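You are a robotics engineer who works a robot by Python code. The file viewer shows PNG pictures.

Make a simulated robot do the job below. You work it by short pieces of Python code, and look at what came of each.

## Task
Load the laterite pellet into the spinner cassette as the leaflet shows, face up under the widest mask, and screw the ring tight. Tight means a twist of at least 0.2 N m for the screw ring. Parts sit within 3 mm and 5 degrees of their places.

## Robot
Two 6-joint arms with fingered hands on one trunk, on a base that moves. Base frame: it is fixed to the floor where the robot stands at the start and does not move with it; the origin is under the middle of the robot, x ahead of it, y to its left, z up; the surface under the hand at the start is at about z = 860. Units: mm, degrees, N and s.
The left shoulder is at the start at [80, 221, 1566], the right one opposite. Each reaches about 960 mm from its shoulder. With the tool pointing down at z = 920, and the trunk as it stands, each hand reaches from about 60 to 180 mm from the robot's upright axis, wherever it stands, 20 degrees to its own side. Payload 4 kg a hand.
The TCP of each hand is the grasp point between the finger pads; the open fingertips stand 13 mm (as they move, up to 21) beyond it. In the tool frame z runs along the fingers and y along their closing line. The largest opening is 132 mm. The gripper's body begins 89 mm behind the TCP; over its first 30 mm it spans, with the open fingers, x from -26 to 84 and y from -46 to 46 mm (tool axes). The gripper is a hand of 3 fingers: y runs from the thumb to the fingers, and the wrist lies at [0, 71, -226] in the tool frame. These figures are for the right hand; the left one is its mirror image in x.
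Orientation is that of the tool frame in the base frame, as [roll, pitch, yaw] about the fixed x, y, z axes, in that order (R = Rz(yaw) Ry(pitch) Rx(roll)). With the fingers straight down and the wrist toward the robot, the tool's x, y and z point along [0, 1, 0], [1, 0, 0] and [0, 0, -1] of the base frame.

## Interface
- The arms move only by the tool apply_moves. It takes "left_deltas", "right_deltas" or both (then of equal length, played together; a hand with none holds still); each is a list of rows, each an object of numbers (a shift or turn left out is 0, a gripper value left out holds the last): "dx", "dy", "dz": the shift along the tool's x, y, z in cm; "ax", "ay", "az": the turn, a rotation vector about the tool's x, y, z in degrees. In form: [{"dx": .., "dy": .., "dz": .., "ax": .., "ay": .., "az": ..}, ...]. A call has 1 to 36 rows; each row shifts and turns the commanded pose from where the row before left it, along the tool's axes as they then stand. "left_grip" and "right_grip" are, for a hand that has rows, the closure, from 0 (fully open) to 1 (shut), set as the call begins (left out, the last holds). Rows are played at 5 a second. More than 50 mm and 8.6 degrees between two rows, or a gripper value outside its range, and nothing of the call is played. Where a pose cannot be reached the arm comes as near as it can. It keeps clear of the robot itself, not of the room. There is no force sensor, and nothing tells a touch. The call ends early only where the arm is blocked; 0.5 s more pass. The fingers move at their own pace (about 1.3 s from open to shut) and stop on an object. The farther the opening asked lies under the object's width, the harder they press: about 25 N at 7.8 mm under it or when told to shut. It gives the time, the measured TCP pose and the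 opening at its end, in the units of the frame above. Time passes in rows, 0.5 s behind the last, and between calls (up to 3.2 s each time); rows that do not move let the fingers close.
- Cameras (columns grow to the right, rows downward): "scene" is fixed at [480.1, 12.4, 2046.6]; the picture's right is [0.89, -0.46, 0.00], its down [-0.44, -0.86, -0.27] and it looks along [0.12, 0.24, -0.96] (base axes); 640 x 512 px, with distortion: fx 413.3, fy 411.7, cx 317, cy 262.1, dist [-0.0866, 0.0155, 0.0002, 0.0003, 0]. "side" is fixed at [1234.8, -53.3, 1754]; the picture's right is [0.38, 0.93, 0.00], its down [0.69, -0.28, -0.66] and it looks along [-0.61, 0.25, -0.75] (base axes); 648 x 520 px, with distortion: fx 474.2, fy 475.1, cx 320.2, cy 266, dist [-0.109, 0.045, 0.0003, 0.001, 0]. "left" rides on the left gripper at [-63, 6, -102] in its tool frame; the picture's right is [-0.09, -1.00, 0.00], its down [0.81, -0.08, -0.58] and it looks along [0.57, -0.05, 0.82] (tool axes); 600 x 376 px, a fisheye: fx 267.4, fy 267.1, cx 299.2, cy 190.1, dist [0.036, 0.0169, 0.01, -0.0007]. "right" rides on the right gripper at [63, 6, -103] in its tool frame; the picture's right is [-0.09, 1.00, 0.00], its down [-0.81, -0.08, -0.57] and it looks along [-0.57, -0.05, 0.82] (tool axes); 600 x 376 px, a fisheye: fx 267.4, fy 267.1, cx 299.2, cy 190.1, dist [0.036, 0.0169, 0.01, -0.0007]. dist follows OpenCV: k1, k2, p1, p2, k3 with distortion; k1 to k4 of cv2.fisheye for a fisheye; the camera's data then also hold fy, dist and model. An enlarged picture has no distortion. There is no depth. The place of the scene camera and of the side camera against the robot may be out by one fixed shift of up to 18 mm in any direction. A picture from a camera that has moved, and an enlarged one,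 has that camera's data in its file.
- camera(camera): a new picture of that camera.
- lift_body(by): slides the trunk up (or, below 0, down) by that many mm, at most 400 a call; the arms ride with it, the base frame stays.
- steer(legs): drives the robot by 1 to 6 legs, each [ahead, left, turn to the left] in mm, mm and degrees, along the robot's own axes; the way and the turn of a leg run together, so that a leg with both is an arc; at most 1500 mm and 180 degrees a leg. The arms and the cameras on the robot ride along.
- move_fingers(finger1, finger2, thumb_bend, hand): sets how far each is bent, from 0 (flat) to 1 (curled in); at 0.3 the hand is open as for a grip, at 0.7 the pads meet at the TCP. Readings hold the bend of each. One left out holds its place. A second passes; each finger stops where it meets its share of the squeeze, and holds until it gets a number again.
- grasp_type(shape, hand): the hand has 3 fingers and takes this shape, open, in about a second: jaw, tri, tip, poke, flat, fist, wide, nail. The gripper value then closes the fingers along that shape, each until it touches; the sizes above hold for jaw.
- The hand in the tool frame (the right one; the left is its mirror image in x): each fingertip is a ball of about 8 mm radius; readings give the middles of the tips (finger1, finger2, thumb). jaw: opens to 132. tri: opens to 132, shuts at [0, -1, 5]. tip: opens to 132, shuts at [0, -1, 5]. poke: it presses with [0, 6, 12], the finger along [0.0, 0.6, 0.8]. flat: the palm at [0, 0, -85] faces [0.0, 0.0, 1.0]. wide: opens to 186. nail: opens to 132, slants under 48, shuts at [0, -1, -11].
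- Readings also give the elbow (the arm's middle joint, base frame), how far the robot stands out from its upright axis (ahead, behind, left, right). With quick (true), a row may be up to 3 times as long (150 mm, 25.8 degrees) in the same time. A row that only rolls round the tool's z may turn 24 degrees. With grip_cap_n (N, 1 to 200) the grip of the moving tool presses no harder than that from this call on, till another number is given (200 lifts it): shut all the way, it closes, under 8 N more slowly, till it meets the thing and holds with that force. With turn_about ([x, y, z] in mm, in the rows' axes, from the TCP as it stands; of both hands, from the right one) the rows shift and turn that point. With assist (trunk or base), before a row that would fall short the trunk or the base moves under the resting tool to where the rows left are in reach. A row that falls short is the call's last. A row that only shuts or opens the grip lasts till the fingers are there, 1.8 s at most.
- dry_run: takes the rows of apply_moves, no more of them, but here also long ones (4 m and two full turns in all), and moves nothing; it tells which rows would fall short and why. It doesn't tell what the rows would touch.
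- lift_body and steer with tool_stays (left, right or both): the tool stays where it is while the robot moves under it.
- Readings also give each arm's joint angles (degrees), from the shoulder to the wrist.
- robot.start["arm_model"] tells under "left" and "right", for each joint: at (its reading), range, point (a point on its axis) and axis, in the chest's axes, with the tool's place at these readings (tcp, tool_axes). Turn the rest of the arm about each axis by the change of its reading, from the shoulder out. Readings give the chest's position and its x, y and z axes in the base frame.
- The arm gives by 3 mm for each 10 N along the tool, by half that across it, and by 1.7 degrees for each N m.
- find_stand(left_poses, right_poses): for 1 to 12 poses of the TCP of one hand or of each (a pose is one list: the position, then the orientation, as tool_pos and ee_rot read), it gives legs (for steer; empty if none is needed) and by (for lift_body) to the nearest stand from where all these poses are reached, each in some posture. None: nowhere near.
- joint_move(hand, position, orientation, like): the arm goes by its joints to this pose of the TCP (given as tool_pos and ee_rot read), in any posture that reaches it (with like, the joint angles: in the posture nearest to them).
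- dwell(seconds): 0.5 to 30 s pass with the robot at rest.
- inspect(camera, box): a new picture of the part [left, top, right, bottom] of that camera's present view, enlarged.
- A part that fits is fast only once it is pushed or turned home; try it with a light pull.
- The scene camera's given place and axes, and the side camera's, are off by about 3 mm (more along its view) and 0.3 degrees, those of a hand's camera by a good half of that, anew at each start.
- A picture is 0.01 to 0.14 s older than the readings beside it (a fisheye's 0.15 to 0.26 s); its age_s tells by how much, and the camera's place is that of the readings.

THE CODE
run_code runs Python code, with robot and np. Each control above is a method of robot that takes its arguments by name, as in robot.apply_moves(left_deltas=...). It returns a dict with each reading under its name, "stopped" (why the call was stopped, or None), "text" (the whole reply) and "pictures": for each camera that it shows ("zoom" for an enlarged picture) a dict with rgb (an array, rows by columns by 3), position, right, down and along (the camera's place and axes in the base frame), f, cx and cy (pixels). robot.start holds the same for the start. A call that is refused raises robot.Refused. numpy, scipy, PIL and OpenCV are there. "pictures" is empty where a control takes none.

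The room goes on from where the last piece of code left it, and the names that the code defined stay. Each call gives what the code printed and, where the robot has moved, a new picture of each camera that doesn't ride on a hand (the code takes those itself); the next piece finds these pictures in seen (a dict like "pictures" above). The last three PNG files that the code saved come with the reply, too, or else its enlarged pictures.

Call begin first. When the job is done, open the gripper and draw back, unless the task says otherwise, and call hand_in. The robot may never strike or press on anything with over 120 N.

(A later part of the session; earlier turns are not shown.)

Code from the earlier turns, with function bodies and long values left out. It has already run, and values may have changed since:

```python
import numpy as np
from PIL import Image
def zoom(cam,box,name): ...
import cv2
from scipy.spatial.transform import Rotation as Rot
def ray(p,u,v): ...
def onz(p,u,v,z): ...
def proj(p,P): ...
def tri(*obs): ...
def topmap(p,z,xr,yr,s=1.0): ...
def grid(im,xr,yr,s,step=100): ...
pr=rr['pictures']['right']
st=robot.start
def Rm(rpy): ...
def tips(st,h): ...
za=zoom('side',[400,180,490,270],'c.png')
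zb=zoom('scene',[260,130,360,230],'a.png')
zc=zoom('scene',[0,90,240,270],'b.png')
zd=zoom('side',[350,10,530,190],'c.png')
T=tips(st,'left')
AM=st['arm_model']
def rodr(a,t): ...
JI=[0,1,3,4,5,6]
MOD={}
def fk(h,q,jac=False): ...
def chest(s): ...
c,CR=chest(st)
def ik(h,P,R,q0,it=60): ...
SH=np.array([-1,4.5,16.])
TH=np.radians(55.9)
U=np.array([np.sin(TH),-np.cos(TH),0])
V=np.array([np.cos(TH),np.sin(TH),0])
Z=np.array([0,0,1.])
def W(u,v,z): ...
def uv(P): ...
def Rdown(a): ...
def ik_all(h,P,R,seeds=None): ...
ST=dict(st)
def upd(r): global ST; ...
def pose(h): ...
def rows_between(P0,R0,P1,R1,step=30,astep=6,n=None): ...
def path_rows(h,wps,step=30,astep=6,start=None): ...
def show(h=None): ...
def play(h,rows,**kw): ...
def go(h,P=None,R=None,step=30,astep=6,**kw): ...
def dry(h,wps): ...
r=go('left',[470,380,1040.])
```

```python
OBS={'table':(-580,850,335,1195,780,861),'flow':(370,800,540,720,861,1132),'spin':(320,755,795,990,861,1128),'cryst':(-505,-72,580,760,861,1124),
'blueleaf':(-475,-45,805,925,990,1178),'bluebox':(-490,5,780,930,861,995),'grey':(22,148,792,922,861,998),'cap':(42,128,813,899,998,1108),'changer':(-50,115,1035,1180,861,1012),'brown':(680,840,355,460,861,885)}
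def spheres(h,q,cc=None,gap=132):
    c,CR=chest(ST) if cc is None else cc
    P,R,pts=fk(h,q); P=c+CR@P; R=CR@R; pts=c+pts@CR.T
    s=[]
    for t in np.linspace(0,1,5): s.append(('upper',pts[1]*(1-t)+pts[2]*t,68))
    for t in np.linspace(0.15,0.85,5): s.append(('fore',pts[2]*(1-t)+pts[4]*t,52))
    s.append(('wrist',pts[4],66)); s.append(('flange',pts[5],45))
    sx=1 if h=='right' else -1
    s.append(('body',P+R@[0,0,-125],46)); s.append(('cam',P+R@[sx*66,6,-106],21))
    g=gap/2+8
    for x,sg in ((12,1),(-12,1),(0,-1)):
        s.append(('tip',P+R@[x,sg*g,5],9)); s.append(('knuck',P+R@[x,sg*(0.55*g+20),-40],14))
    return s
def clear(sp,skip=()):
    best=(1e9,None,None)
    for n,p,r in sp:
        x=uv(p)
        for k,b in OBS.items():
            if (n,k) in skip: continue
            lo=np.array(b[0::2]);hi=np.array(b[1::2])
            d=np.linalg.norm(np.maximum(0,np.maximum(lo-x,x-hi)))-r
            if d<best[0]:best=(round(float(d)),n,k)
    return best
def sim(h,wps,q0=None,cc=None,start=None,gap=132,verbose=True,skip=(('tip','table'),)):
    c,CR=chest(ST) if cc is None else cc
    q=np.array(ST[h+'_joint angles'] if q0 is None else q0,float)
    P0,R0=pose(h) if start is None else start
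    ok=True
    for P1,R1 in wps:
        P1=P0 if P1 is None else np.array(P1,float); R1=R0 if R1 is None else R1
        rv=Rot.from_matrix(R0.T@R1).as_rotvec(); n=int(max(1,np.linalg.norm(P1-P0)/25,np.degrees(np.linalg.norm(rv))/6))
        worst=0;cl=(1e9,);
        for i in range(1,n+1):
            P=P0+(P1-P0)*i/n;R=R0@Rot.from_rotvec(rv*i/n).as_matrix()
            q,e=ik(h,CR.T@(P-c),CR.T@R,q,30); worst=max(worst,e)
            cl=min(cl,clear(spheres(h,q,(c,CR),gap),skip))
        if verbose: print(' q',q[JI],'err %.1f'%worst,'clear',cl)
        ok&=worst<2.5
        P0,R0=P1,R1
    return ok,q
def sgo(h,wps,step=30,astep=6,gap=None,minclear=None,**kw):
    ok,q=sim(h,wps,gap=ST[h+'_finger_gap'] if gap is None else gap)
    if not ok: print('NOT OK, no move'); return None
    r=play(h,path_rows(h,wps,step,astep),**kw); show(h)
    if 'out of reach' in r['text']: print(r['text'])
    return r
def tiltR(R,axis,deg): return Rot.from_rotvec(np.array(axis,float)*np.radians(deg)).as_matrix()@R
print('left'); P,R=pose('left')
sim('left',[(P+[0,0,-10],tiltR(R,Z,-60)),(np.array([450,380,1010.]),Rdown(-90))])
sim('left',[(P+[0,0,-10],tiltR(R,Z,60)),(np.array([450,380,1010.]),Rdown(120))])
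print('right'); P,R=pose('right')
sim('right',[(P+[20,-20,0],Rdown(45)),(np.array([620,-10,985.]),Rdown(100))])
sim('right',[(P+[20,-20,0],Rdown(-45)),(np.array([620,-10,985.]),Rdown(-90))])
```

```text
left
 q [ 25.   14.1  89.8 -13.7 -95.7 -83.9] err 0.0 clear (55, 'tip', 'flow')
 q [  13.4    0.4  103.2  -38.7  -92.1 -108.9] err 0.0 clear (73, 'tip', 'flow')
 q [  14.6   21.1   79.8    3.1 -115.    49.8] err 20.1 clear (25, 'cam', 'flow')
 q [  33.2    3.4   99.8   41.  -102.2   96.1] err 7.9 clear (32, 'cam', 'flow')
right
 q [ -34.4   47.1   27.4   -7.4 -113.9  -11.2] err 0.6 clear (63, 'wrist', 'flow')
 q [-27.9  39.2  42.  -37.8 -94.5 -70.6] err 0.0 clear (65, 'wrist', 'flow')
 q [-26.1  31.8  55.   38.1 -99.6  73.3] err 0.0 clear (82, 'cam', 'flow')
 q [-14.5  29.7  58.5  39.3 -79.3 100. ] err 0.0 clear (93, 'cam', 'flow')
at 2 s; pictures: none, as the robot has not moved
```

```python
def fix(p):
    p=dict(p)
    if abs(p['position'][2]-2046.6)<1 or abs(p['position'][2]-1754)<1: p['position']=np.array(p['position'])-SH
    return p
def tmap(p,z,ur,vr,s):
    us=np.arange(ur[0],ur[1],1/s); vs=np.arange(vr[1],vr[0],-1/s)
    Uu,Vv=np.meshgrid(us,vs)
    P=Uu.reshape(-1,1)*U+Vv.reshape(-1,1)*V+Z*z
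    d=P-np.array(p['position']); cs=(d@np.array(p['along']))/np.linalg.norm(d,axis=1)
    q=proj(p,P); q[cs<(0.25 if 'fish' in str(p.get('model','')) else 0.55)]=-10
    q=q.reshape(len(vs),len(us),2).astype(np.float32)
    return cv2.remap(p['rgb'],q[...,0],q[...,1],cv2.INTER_CUBIC)
def tgrid(im,ur,vr,s,step):
    im=im.copy()
    for u in range(int(np.ceil(ur[0]/step))*step,int(ur[1]),step):
        x=int(round((u-ur[0])*s)); cv2.line(im,(x,0),(x,im.shape[0]),(255,255,0),1); cv2.putText(im,str(u),(x+2,12),0,0.4,(255,0,0),1)
    for v in range(int(np.ceil(vr[0]/step))*step,int(vr[1]),step):
        y=int(round((vr[1]-v)*s)); cv2.line(im,(0,y),(im.shape[1],y),(255,255,0),1); cv2.putText(im,str(v),(2,y-2),0,0.4,(255,0,0),1)
    return im
ur=(-2000,2500);vr=(-2000,2600)
for n,p in (('a',fix(seen['scene'])),('b',fix(seen['side'])),('c',pr)):
    Image.fromarray(tgrid(tmap(p,0,ur,vr,0.2),ur,vr,0.2,500)).save(n+'.png')
```

```text
at 2 s; pictures: a.png, b.png, c.png
```

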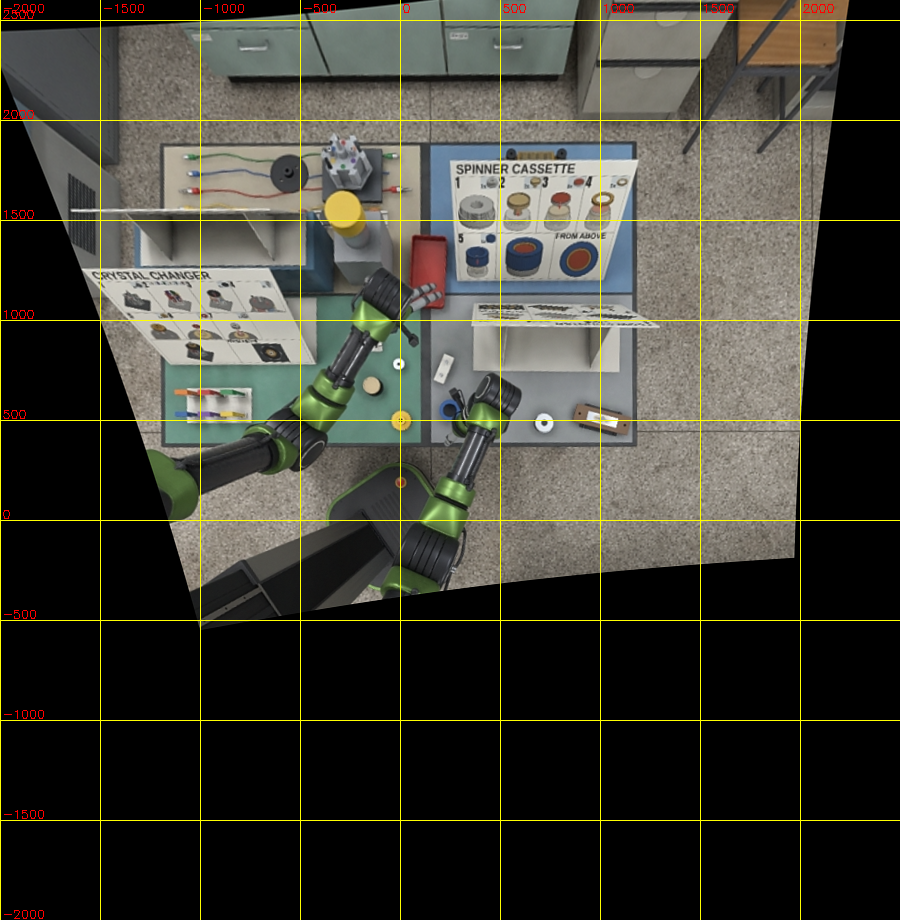

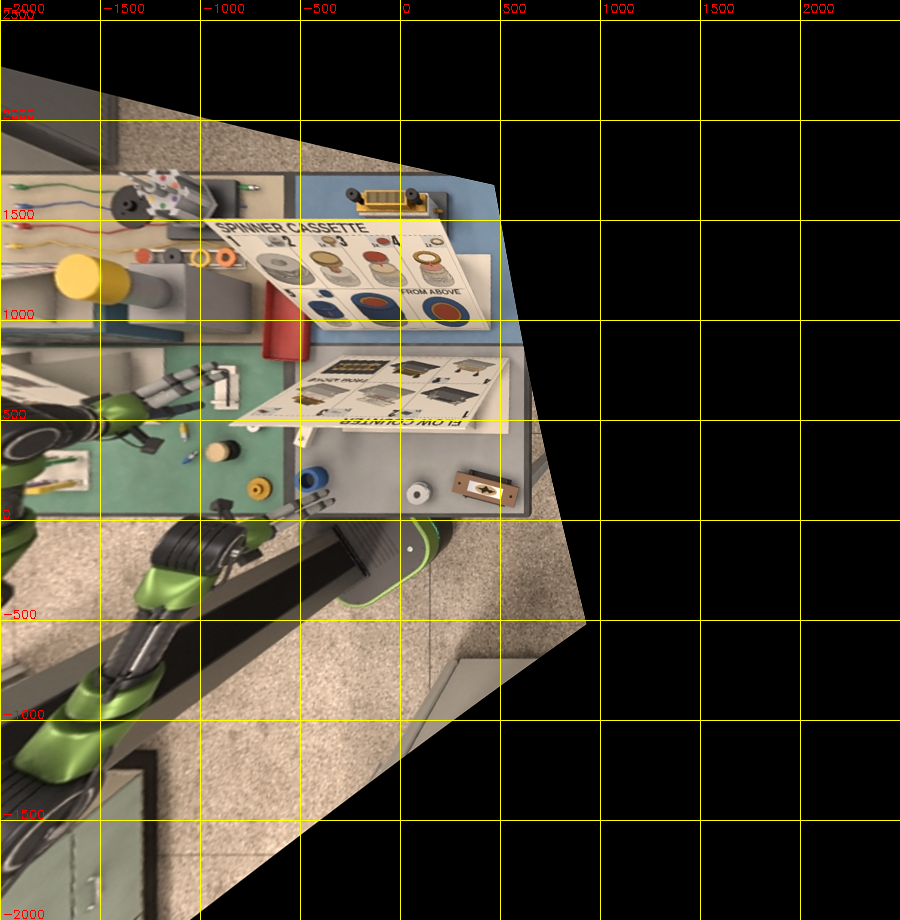

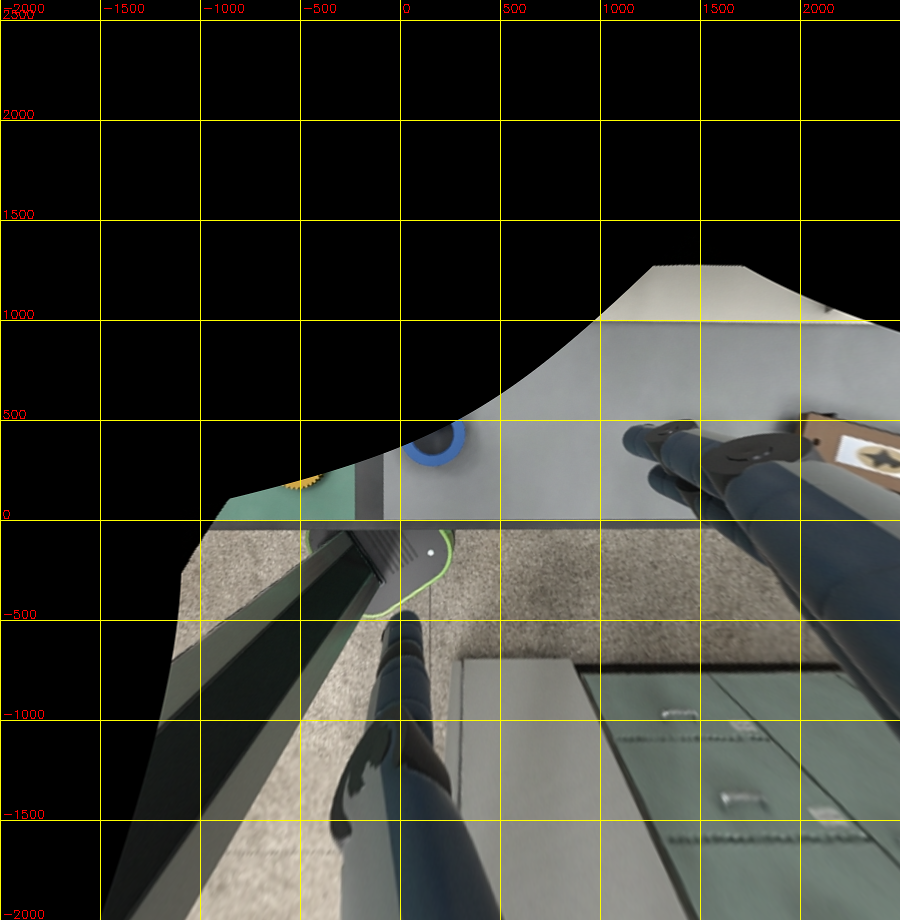

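```python
P,R=pose('right')
sgo('right',[(P+[20,-20,0],Rdown(-45)),(np.array([690,0,975.]),Rdown(-90))])
P,R=pose('left')
sgo('left',[(P+[-30,0,-10],tiltR(R,Z,-60)),(np.array([350,360,985.]),Rdown(-90))])
def cam(h,name=None,sc=2):
    p=robot.camera(camera=h)['pictures'][h]
    if name: Image.fromarray(p['rgb']).resize((600*sc,376*sc),Image.LANCZOS).save(name)
    return p
robot.dwell(seconds=0.5)
pl=cam('left','a.png');pr=cam('right','b.png')
```

```text
q [-26.1  31.8  55.   38.1 -99.6  73.3] err 0.0 clear (82, 'cam', 'flow')
 q [-13.8  52.7  15.1  43.  -64.1  85.9] err 61.5 clear (87, 'cam', 'flow')
NOT OK, no move
 q [ 26.7  10.   95.4 -13.5 -96.7 -85.8] err 0.0 clear (61, 'tip', 'flow')
 q [  14.2  -15.5  114.4  -38.6  -87.9 -106.6] err 0.0 clear (102, 'tip', 'flow')
left [351.1, 360.0, 986.6] uv [ 88.9 494.9 986.6] [179.7, 0.0, 0.2] gap 132.1 q [14.2, -15.8, 0.0, 115.3, -38.3, -88.5, -106.9] t 6.5
at 7 s; pictures: scene, side, a.png, b.png
```

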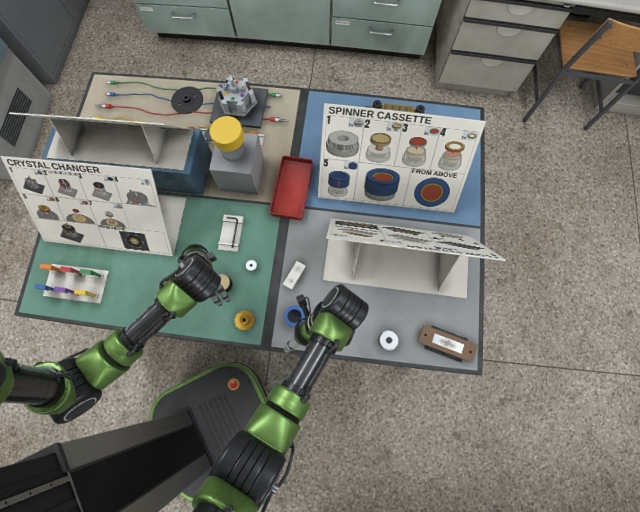

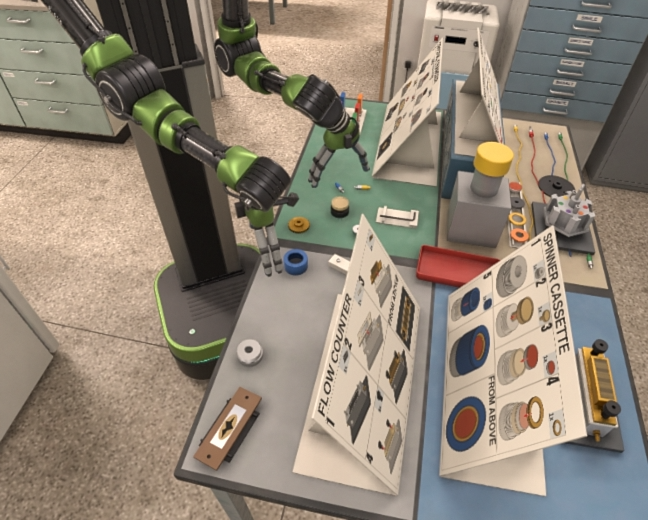

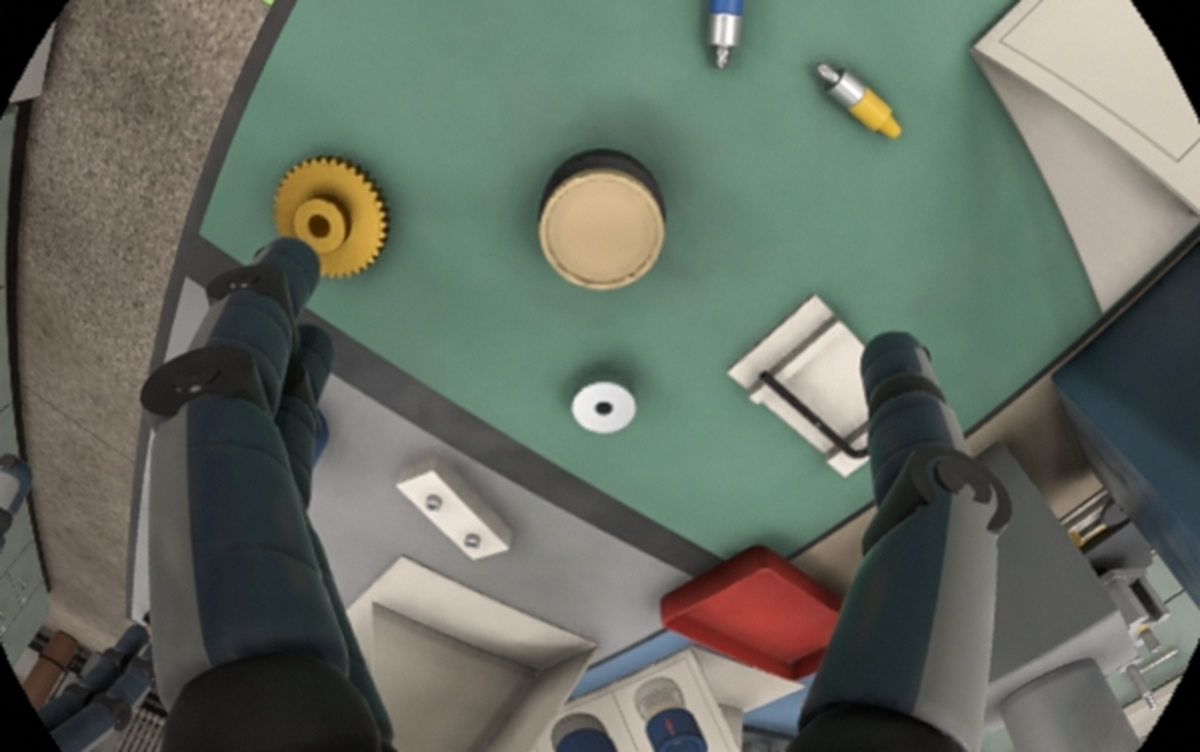

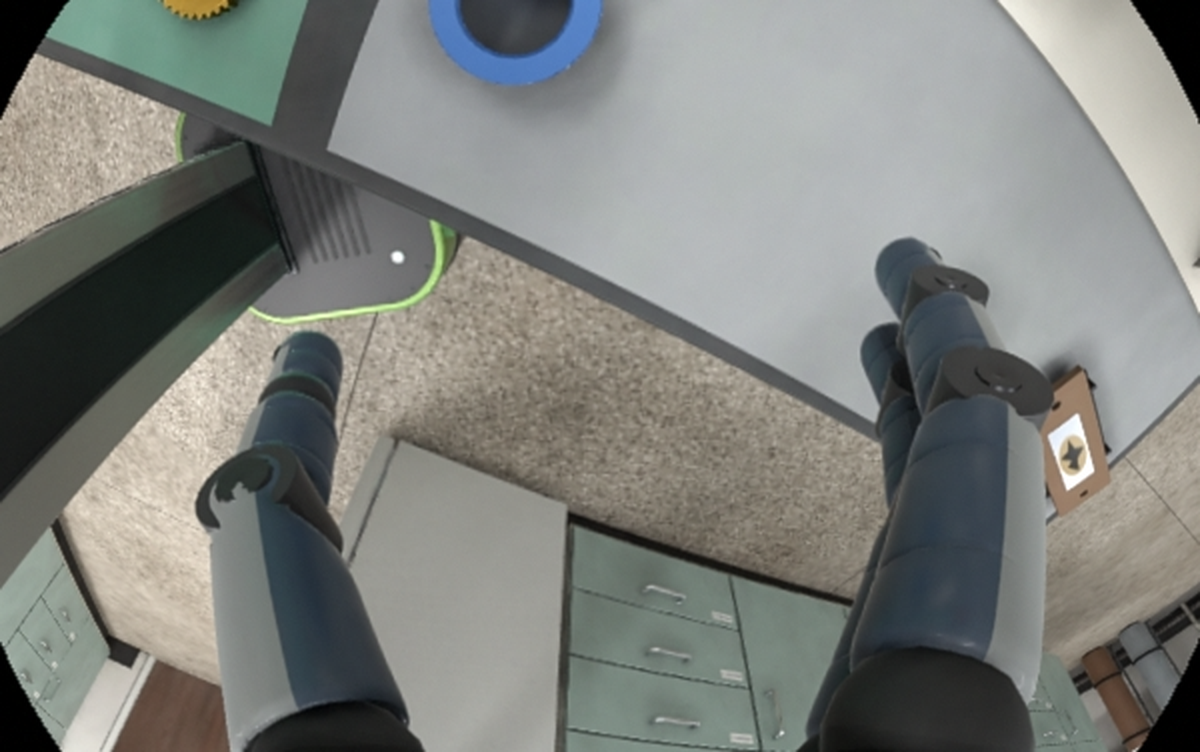

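```python
def zoomat(h,P,rad,name=None):
    p=robot.camera(camera=h)['pictures'][h]
    pf=fix(p)
    c=proj(pf,P)[0]; d=np.linalg.norm(np.array(P)-pf['position']); H,Wd=p['rgb'].shape[:2]
    hh=max(p['f']*rad/d,H/12.); ww=hh*Wd/H
    x0=np.clip(c[0]-ww,0,Wd-2*ww); y0=np.clip(c[1]-hh,0,H-2*hh)
    z=robot.inspect(camera=h,box=[int(round(x0)),int(round(y0)),int(round(x0+2*ww)),int(round(y0+2*hh))])['pictures']['zoom']
    z=dict(z)
    if h in ('left','right'):
        z['tp'],z['tR']=pose(h); z['hand']=h; z['full']=p
    else: z=fix(z)
    if name: Image.fromarray(z['rgb']).save(name)
    return z
def sheet(ims,name,cols=2):
    ims=[i['rgb'] if isinstance(i,dict) else i for i in ims]
    h=max(i.shape[0] for i in ims);w=max(i.shape[1] for i in ims);rows=(len(ims)+cols-1)//cols
    o=np.zeros((rows*h,cols*w,3),np.uint8)
    for k,i in enumerate(ims): o[k//cols*h:k//cols*h+i.shape[0],k%cols*w:k%cols*w+i.shape[1]]=i
    Image.fromarray(o).save(name)
def settle(t=0.6): return upd(robot.dwell(seconds=t))
PL=np.array([358,360,893.])
VP=[]
settle(); VP.append(zoomat('left',PL,36))
print({k:(v if k not in('rgb','full') else '') for k,v in VP[0].items()})
for a,off in [(-90,[-35,0,55]),(-140,[0,0,45]),(-180,[0,0,45]),(-60,[0,0,40]),(-90,[0,0,30])]:
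    if sgo('left',[(PL+off,Rdown(a))]) is None: continue
    settle(); VP.append(zoomat('left',PL,36))
sheet(VP,'a.png')
```

```text
{'position': array([ 289. ,  354. , 1088.7]), 'right': array([-0.1,  1. , -0. ]), 'down': array([0.8, 0.1, 0.6]), 'along': array([ 0.6,  0. , -0.8]), 'f': 995.1, 'cx': 296.4, 'cy': 590.3, 'age_s': 0.156, 'rgb': '', 'tp': array([350.7, 360. , 986.9]), 'tR': array([[ 1.,  0.,  0.],
       [ 0., -1., -0.],
       [-0.,  0., -1.]]), 'hand': 'left', 'full': ''}
 q [  15.8  -19.4  111.2  -38.7  -81.4 -103.4] err 0.0 clear (95, 'tip', 'cryst')
left [322.6, 360.0, 946.6] uv [ 65.3 479.  946.6] [-179.9, 0.1, -0.3] gap 132.1 q [15.8, -20.2, 0.0, 112.0, -38.7, -81.0, -103.4] t 8.7
 q [  22.7  -20.7  110.5  -14.1  -52.  -157.8] err 0.0 clear (102, 'cam', 'cryst')
left [358.4, 360.2, 936.1] uv [ 94.8 499.2 936.1] [-180.0, -0.1, -50.1] gap 132.1 q [22.8, -21.4, 0.0, 111.3, -13.9, -51.8, -158.1] t 11.6
 q [  34.2  -15.9  109.6   24.3  -61.3 -172. ] err 183.1 clear (95, 'wrist', 'cryst')
NOT OK, no move
 q [  14.    -8.5   99.4  -39.  -101.   -78.3] err 0.0 clear (98, 'knuck', 'table')
left [357.9, 362.0, 933.7] uv [ 93.4 500.4 933.7] [-180.0, -0.1, 30.1] gap 132.1 q [14.2, -9.3, 0.0, 100.7, -39.2, -101.0, -78.5] t 16.2
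 q [ 13.9 -13.9 102.6 -39.3 -80.2 -99.9] err 0.0 clear (88, 'knuck', 'table')
left [360.1, 360.9, 921.8] uv [ 95.8 500.7 921.8] [-180.0, 0.2, -0.1] gap 132.1 q [13.5, -14.4, 0.0, 103.3, -39.3, -80.5, -99.9] t 18.7
at 19 s; pictures: scene, side, a.png
```

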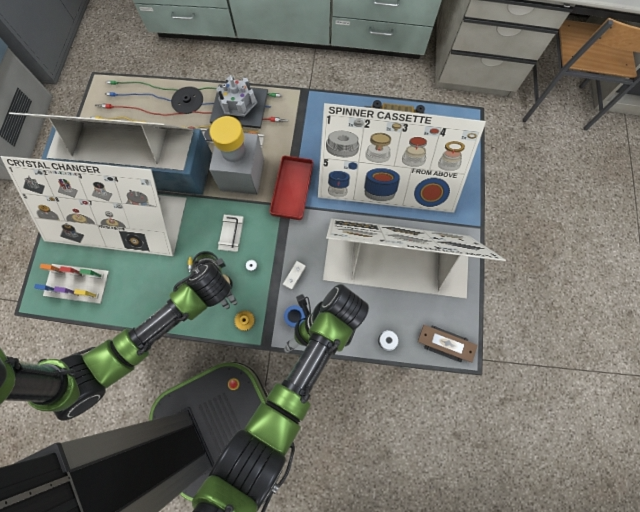

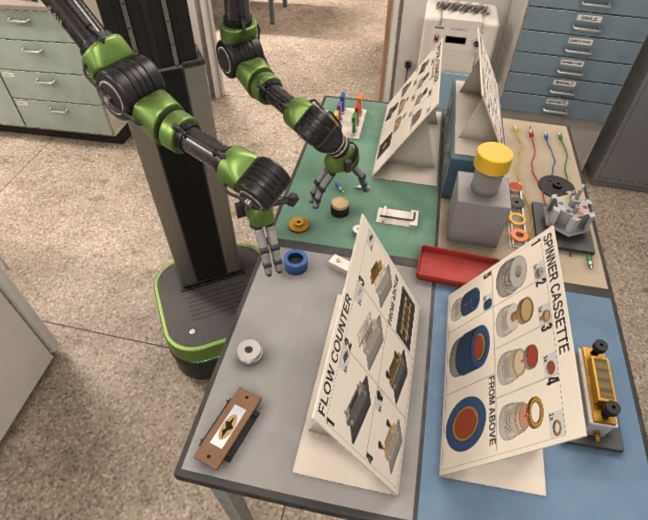

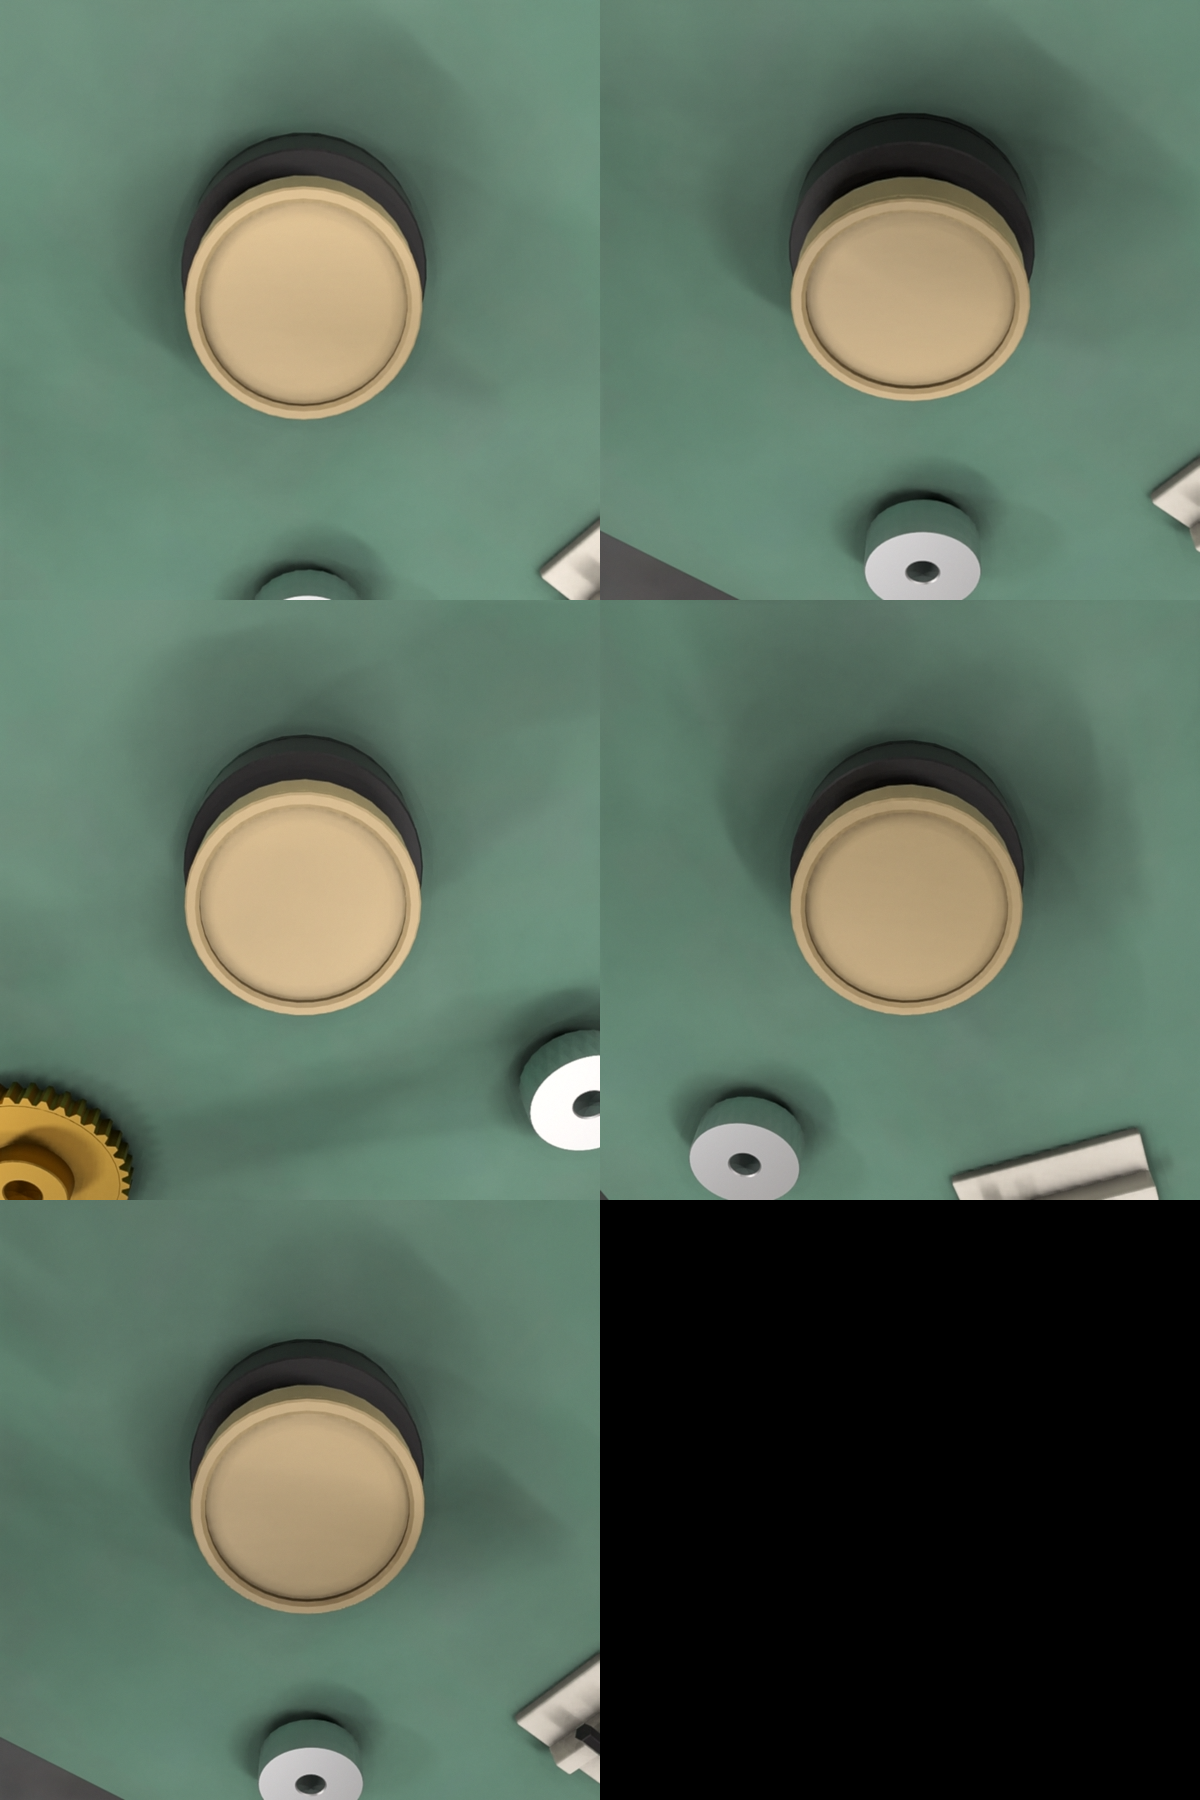

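```python
from scipy.optimize import least_squares
from scipy.ndimage import map_coordinates, gaussian_filter
np.set_printoptions(precision=2,suppress=True,linewidth=150)
CAL={'left':np.zeros(6),'right':np.zeros(6)}
def cal(p,c=None):
    if 'hand' not in p: return p
    c=CAL[p['hand']] if c is None else c
    R=p['tR']; q={k:v for k,v in p.items() if k!='hand'}
    Q=R@Rot.from_rotvec(np.radians(c[3:])).as_matrix()@R.T
    q['position']=np.array(p['position'])+R@c[:3]
    for k in('right','down','along'): q[k]=Q@np.array(p[k])
    return q
def rays(p,pts):
    pts=np.array(pts,float)
    if p.get('dist') is not None: return np.array(p['position'],float),np.array([ray(p,*x)[1] for x in pts])
    d=np.outer((pts[:,0]-p['cx'])/p['f'],p['right'])+np.outer((pts[:,1]-p['cy'])/p.get('fy',p['f']),p['down'])+np.array(p['along'])
    return np.array(p['position'],float),d/np.linalg.norm(d,axis=1)[:,None]
def basis(n):
    n=np.array(n,float);n/=np.linalg.norm(n);a=np.cross([0,1,0],n) if abs(n[1])<0.9 else np.cross(n,[0,0,1]);a/=np.linalg.norm(a);return a,np.cross(n,a),n
def circ(C,r,n=Z,ang=None):
    a,b,n=basis(n); t=np.radians(np.arange(0,360,3) if ang is None else ang)
    return np.array(C)+r*(np.outer(np.cos(t),a)+np.outer(np.sin(t),b))
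def cres(p,pts,C,r,n=Z):
    o,d=rays(p,pts); X=o+d*(((np.array(C)-o)@n)/(d@n))[:,None]
    return np.linalg.norm(X-C,axis=1)-r
def ell_edges(p,seed,w=5,sig=1.0,keep=None,N=120,minmag=2):
    # seed: (left,top,right,bottom) of an ellipse, or an array of points round it
    if np.ndim(seed)==1:
        l,t,r,b=seed; a=np.linspace(0,2*np.pi,N,endpoint=False)
        c=np.stack([(l+r)/2+(r-l)/2*np.cos(a),(t+b)/2+(b-t)/2*np.sin(a)],1)
    else: c=np.array(seed)
    tg=np.roll(c,-1,0)-np.roll(c,1,0); nr=np.stack([tg[:,1],-tg[:,0]],1); nr/=np.linalg.norm(nr,axis=1)[:,None]
    im=gaussian_filter(p['rgb'].astype(float),(sig,sig,0)); s=np.arange(-w,w+.01,.25); out=[]
    for ci,ni in zip(c,nr):
        if keep is not None and not keep(*ci): continue
        x=ci[0]+s*ni[0];y=ci[1]+s*ni[1]
        if x.min()<1 or y.min()<1 or x.max()>im.shape[1]-2 or y.max()>im.shape[0]-2: continue
        pr_=np.stack([map_coordinates(im[...,k],[y,x],order=1) for k in range(3)],1)
        g=np.linalg.norm(pr_[4:]-pr_[:-4],axis=1); k=g.argmax()
        if 0<k<len(g)-1 and g[k]>minmag: out.append(ci+s[k+2]*ni)
    return np.array(out)
def fit1(p,pts,z=None,r=None,C0=None,n=Z):
    p=cal(p); pts=np.array(pts,float)
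    if z is not None:
        C=onz(p,*pts.mean(0),z); f=lambda x:cres(p,pts,np.r_[x[:2],z],x[2],n)
        s=least_squares(f,np.r_[C[:2],15],loss='soft_l1',f_scale=0.1); return np.r_[s.x[:2],z],s.x[2],np.median(abs(s.fun))
    s=least_squares(lambda x:cres(p,pts,x,r,n),C0,loss='soft_l1',f_scale=0.1); return s.x,r,np.median(abs(s.fun))
def fitN(views,ptss,C0,r0):
    vs=[cal(p) for p in views]
    s=least_squares(lambda x:np.concatenate([cres(p,q,x[:3],x[3]) for p,q in zip(vs,ptss)]),np.r_[C0,r0],loss='soft_l1',f_scale=0.2)
    return s.x[:3],s.x[3],np.median(abs(s.fun))
def draw(p,circles=(),pts=None,points3=None):
    im=p['rgb'].copy(); q=cal(p)
    cols=[(255,0,0),(0,255,0),(0,255,255),(255,0,255),(255,255,0),(255,255,255)]
    for i,c in enumerate(circles):
        for x in proj(q,circ(*c)): cv2.circle(im,(int(round(x[0])),int(round(x[1]))),0,cols[i%6],-1) if False else cv2.circle(im,(int(round(x[0])),int(round(x[1]))),1,cols[i%6],-1)
    if pts is not None:
        for x in pts: cv2.circle(im,(int(round(x[0])),int(round(x[1]))),1,(0,0,255),-1)
    if points3 is not None:
        for x in proj(q,points3): cv2.drawMarker(im,(int(round(x[0])),int(round(x[1]))),(255,0,0),cv2.MARKER_CROSS,12,1)
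    return im
seeds=[(185,186,422,419),(191,197,430,401),(185,193,421,415),(191,198,423,415),(191,198,425,413)]
EP=[]
for p,s in zip(VP,seeds):
    e=ell_edges(p,s,5); C,r,m=fit1(p,e,z=893)
    e=ell_edges(p,proj(cal(p),circ(C,r)),3); C,r,m=fit1(p,e,z=893); EP.append(e); print(C,r,m,len(e))
C,r,m=fitN(VP,EP,C,r); print(C,r,m)
for p,e in zip(VP,EP): print(fit1(p,e,r=r,C0=C), (np.array(p['position'])-p['tp'])@p['tR'])
sheet([draw(p,[(C,r)],e) for p,e in zip(VP[:4],EP)],'a.png')
```

```text
[357.   360.57 893.  ] 23.67858131493485 0.04348271378374413 116
[358.75 361.77 893.  ] 23.88184318993868 0.04150157518229847 117
[357.94 360.79 893.  ] 24.245352692046087 0.04439496433892742 118
[357.38 360.66 893.  ] 23.930315275734596 0.04206741926326174 117
[358.57 361.65 893.  ] 24.239943379000657 0.03227863453540181 118
[357.36 361.25 894.75] 23.84236628745868 0.37331879639722665
(array([357.47, 360.61, 891.65]), np.float64(23.84236628745868), np.float64(0.043629627187003805)) [ -61.72    6.5  -101.76]
(array([358.59, 361.76, 893.26]), np.float64(23.84236628745868), np.float64(0.041591415389230946)) [ -63.06    4.45 -102.2 ]
(array([357.2 , 361.53, 895.48]), np.float64(23.84236628745868), np.float64(0.04347196901339423)) [ -64.06    5.62 -105.61]
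(array([357.2 , 360.53, 893.52]), np.float64(23.84236628745868), np.float64(0.04210294842873452)) [ -63.04    5.77 -101.61]
(array([357.54, 361.52, 895.18]), np.float64(23.84236628745868), np.float64(0.03174576633528048)) [ -62.85    5.51 -103.68]
at 19 s; pictures: a.png
```

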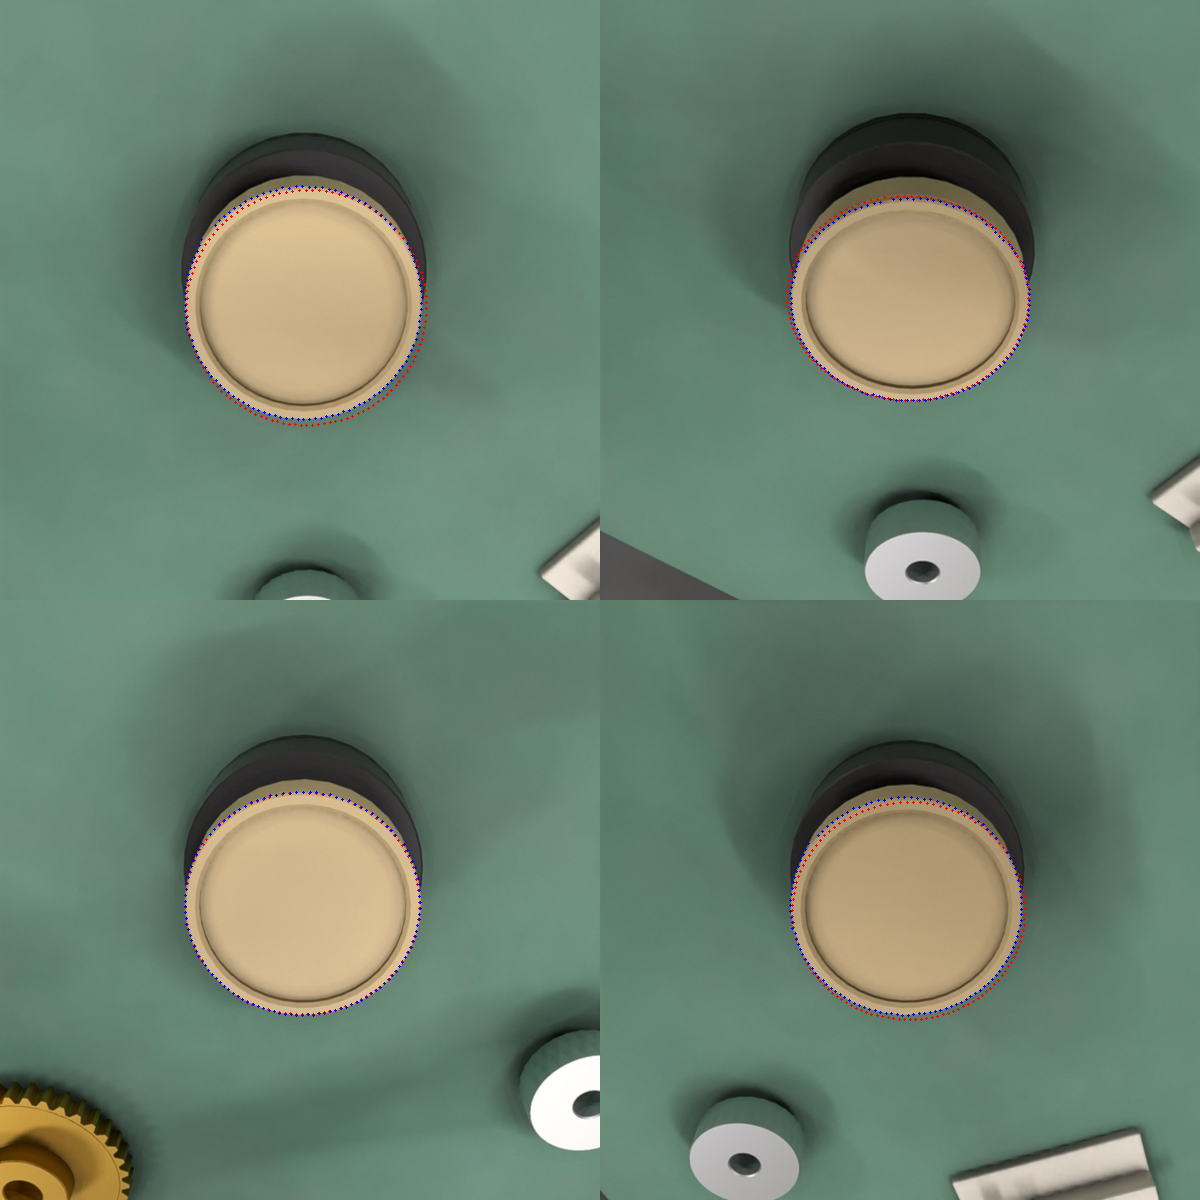

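```python
for i in range(5):
    r_=settle(1.0); p=cam('left'); P,R=pose('left')
    print(ST['time'],P,ST['left_ee_rot'],np.array(p['position']),(np.array(p['position'])-P)@R, ST['chest position'],ST['robot x, y, heading'],ST['left_joint angles'])
for p,e in zip(VP,EP):
    q=dict(p); q['position']=p['tp']+p['tR']@np.array([-63,6,-102.5])
    print(fit1(q,e,r=23.84,C0=C)[0], np.array(p['along'])@p['tR']*100,np.array(p['right'])@p['tR']*100)
```

```text
20.3 [358.6 359.7 921.8] [-180.0, 0.2, -0.1] [ 296.   354.4 1025.6] [ -62.95    5.41 -103.58] [3.2, 1.5, 1566.6] [-1.9, 2.2, 0.2] [13.6, -14.4, 0.0, 103.3, -39.4, -80.5, -99.9]
21.3 [358.6 359.7 921.7] [-180.0, 0.2, -0.1] [ 296.   354.3 1025.6] [ -62.95    5.51 -103.68] [3.1, 1.5, 1566.6] [-1.9, 2.2, 0.2] [13.6, -14.4, 0.0, 103.3, -39.4, -80.5, -99.9]
22.3 [358.6 359.7 921.8] [-180.0, 0.2, 0.0] [ 296.   354.4 1025.6] [ -62.96    5.3  -103.58] [3.2, 1.5, 1566.6] [-1.9, 2.2, 0.2] [13.6, -14.4, 0.0, 103.3, -39.4, -80.5, -99.9]
23.3 [358.6 359.7 921.8] [-180.0, 0.2, -0.1] [ 296.   354.4 1025.6] [ -62.95    5.41 -103.58] [3.2, 1.5, 1566.6] [-1.9, 2.2, 0.2] [13.6, -14.4, 0.0, 103.3, -39.4, -80.5, -99.9]
24.3 [358.6 359.7 921.8] [-180.0, 0.2, -0.1] [ 296.   354.4 1025.6] [ -62.95    5.41 -103.58] [3.2, 1.5, 1566.6] [-1.9, 2.2, 0.2] [13.6, -14.4, 0.0, 103.3, -39.4, -80.5, -99.9]
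[356.19 361.11 892.41] [57.11 -5.32 81.91] [ -9.22 -99.56  -0.05]
[358.62 360.21 893.57] [57.52 -5.2  81.64] [ -9.18 -99.58   0.13]
[357.59 360.47 892.38] [57.26 -5.39 81.8 ] [ -9.29 -99.57  -0.06]
[357.34 360.35 894.43] [57.23 -5.26 81.83] [ -9.14 -99.58  -0.01]
[357.38 361.03 894.01] [57.29 -5.3  81.79] [ -9.39 -99.56   0.13]
at 24 s; pictures: scene, side
```

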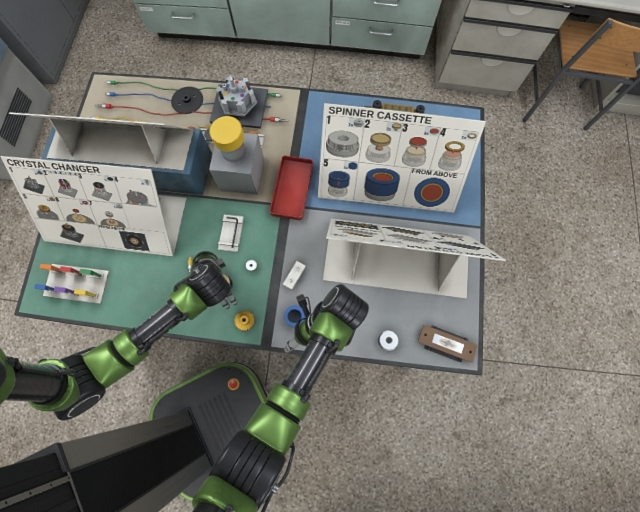

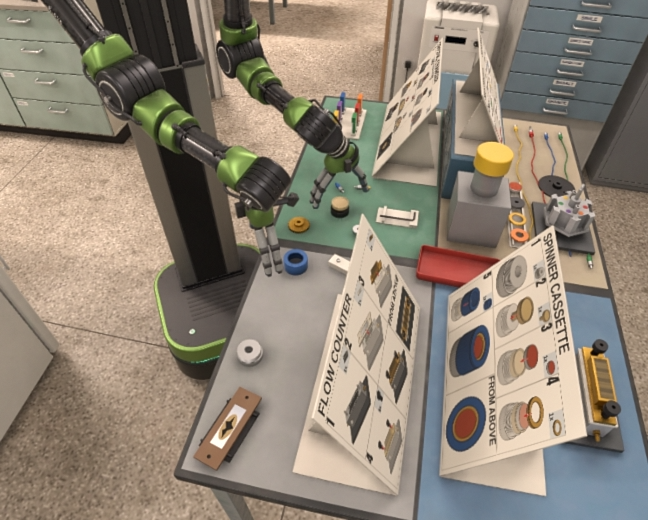

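```python
def nomcam(h):
    s=1 if h=='left' else -1
    al=np.array([s*0.5728,-0.0529,0.818]);rt=np.array([-0.0925,-s*0.9957,0.0]); al/=np.linalg.norm(al); rt-=al*(rt@al); rt/=np.linalg.norm(rt)
    return np.array([-s*63,5.7,-102.6]),np.stack([rt,np.cross(al,rt),al],1)
def toolof(p):
    # tool pose averaged from the tool reading and the camera reading
    t,M=nomcam(p['hand']); Mc=np.stack([p['right'],p['down'],p['along']],1)
    R=Rot.from_matrix(np.array([p['tR'],Mc@M.T])).mean().as_matrix()
    return (p['tp']+np.array(p['position'])-R@t)/2,R
def cal(p,c=None,T=None):
    if 'hand' not in p: return p
    c=CAL[p['hand']] if c is None else c
    P,R=toolof(p) if T is None else T; t,M=nomcam(p['hand'])
    q={k:v for k,v in p.items() if k!='hand'}
    M=R@Rot.from_rotvec(np.radians(c[3:])).as_matrix()@M
    q['position']=P+R@(t+c[:3]); q['right'],q['down'],q['along']=M.T
    return q
C,r,m=fitN(VP,EP,C,r); print(C,r,m)
for p,e in zip(VP,EP): print(fit1(p,e,r=r,C0=C)[0])
def zat(p,px,C,r):
    # height at which the ray through px meets the near side of the upright cylinder (C,r)
    o,d=ray(cal(p),*px); a=d[:2]@d[:2];w=o[:2]-C[:2];b=w@d[:2];c=w@w-r*r;t=(-b-np.sqrt(b*b-a*c))/a; return o[2]+t*d[2]
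C2=fit1(VP[1],EP[1],r=r,C0=C)[0]
print('head bottom',zat(VP[1],(310,177),C2,r)-C2[2])
for rs in (26,27,28): print(rs,zat(VP[1],(313,141),C2,rs)-C2[2],zat(VP[1],(313,114),C2,rs)-C2[2])
e=ell_edges(VP[1],(206,211,415,387),3); print('recess',fit1(VP[1],e,z=C2[2]-1))
CPL,RPL=C,r
P,R=pose('right')
sgo('right',[(P+[0,0,0],Rdown(-45)),(np.array([490,120,985.]),Rdown(-90))])
settle(); zr=zoomat('right',[499,179,890],50,'a.png')
zs=zoomat('side',PL,60,'b.png')
```

```text
[357.24 361.11 894.52] 23.736180649821733 0.25072507665884025
[356.78 360.92 893.09]
[357.92 361.23 893.89]
[357.24 361.21 894.63]
[357.01 360.46 894.68]
[357.18 361.41 895.21]
head bottom -9.33743686154287
26 -21.701168094285094 -36.679155616030016
27 -19.265895469796988 -34.037901041788245
28 -16.830624572752413 -31.39665766575149
recess (array([358.03, 361.29, 892.89]), np.float64(21.13747604495563), np.float64(0.04506194165354316))
 q [-28.68  30.03  57.78  38.63 -98.75  76.01] err 0.0 clear (80, 'cam', 'flow')
 q [-33.33  17.44  77.16  34.15 -73.16 119.55] err 0.0 clear (85, 'cam', 'flow')
right [487.8, 120.7, 986.7] uv [336.26 373.43 986.7 ] [179.9, -0.1, 0.2] gap 131.8 q [-33.5, 16.5, 0.0, 79.2, 33.9, -73.9, 120.0] t 28.7
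at 29 s; pictures: scene, side, a.png, b.png
```

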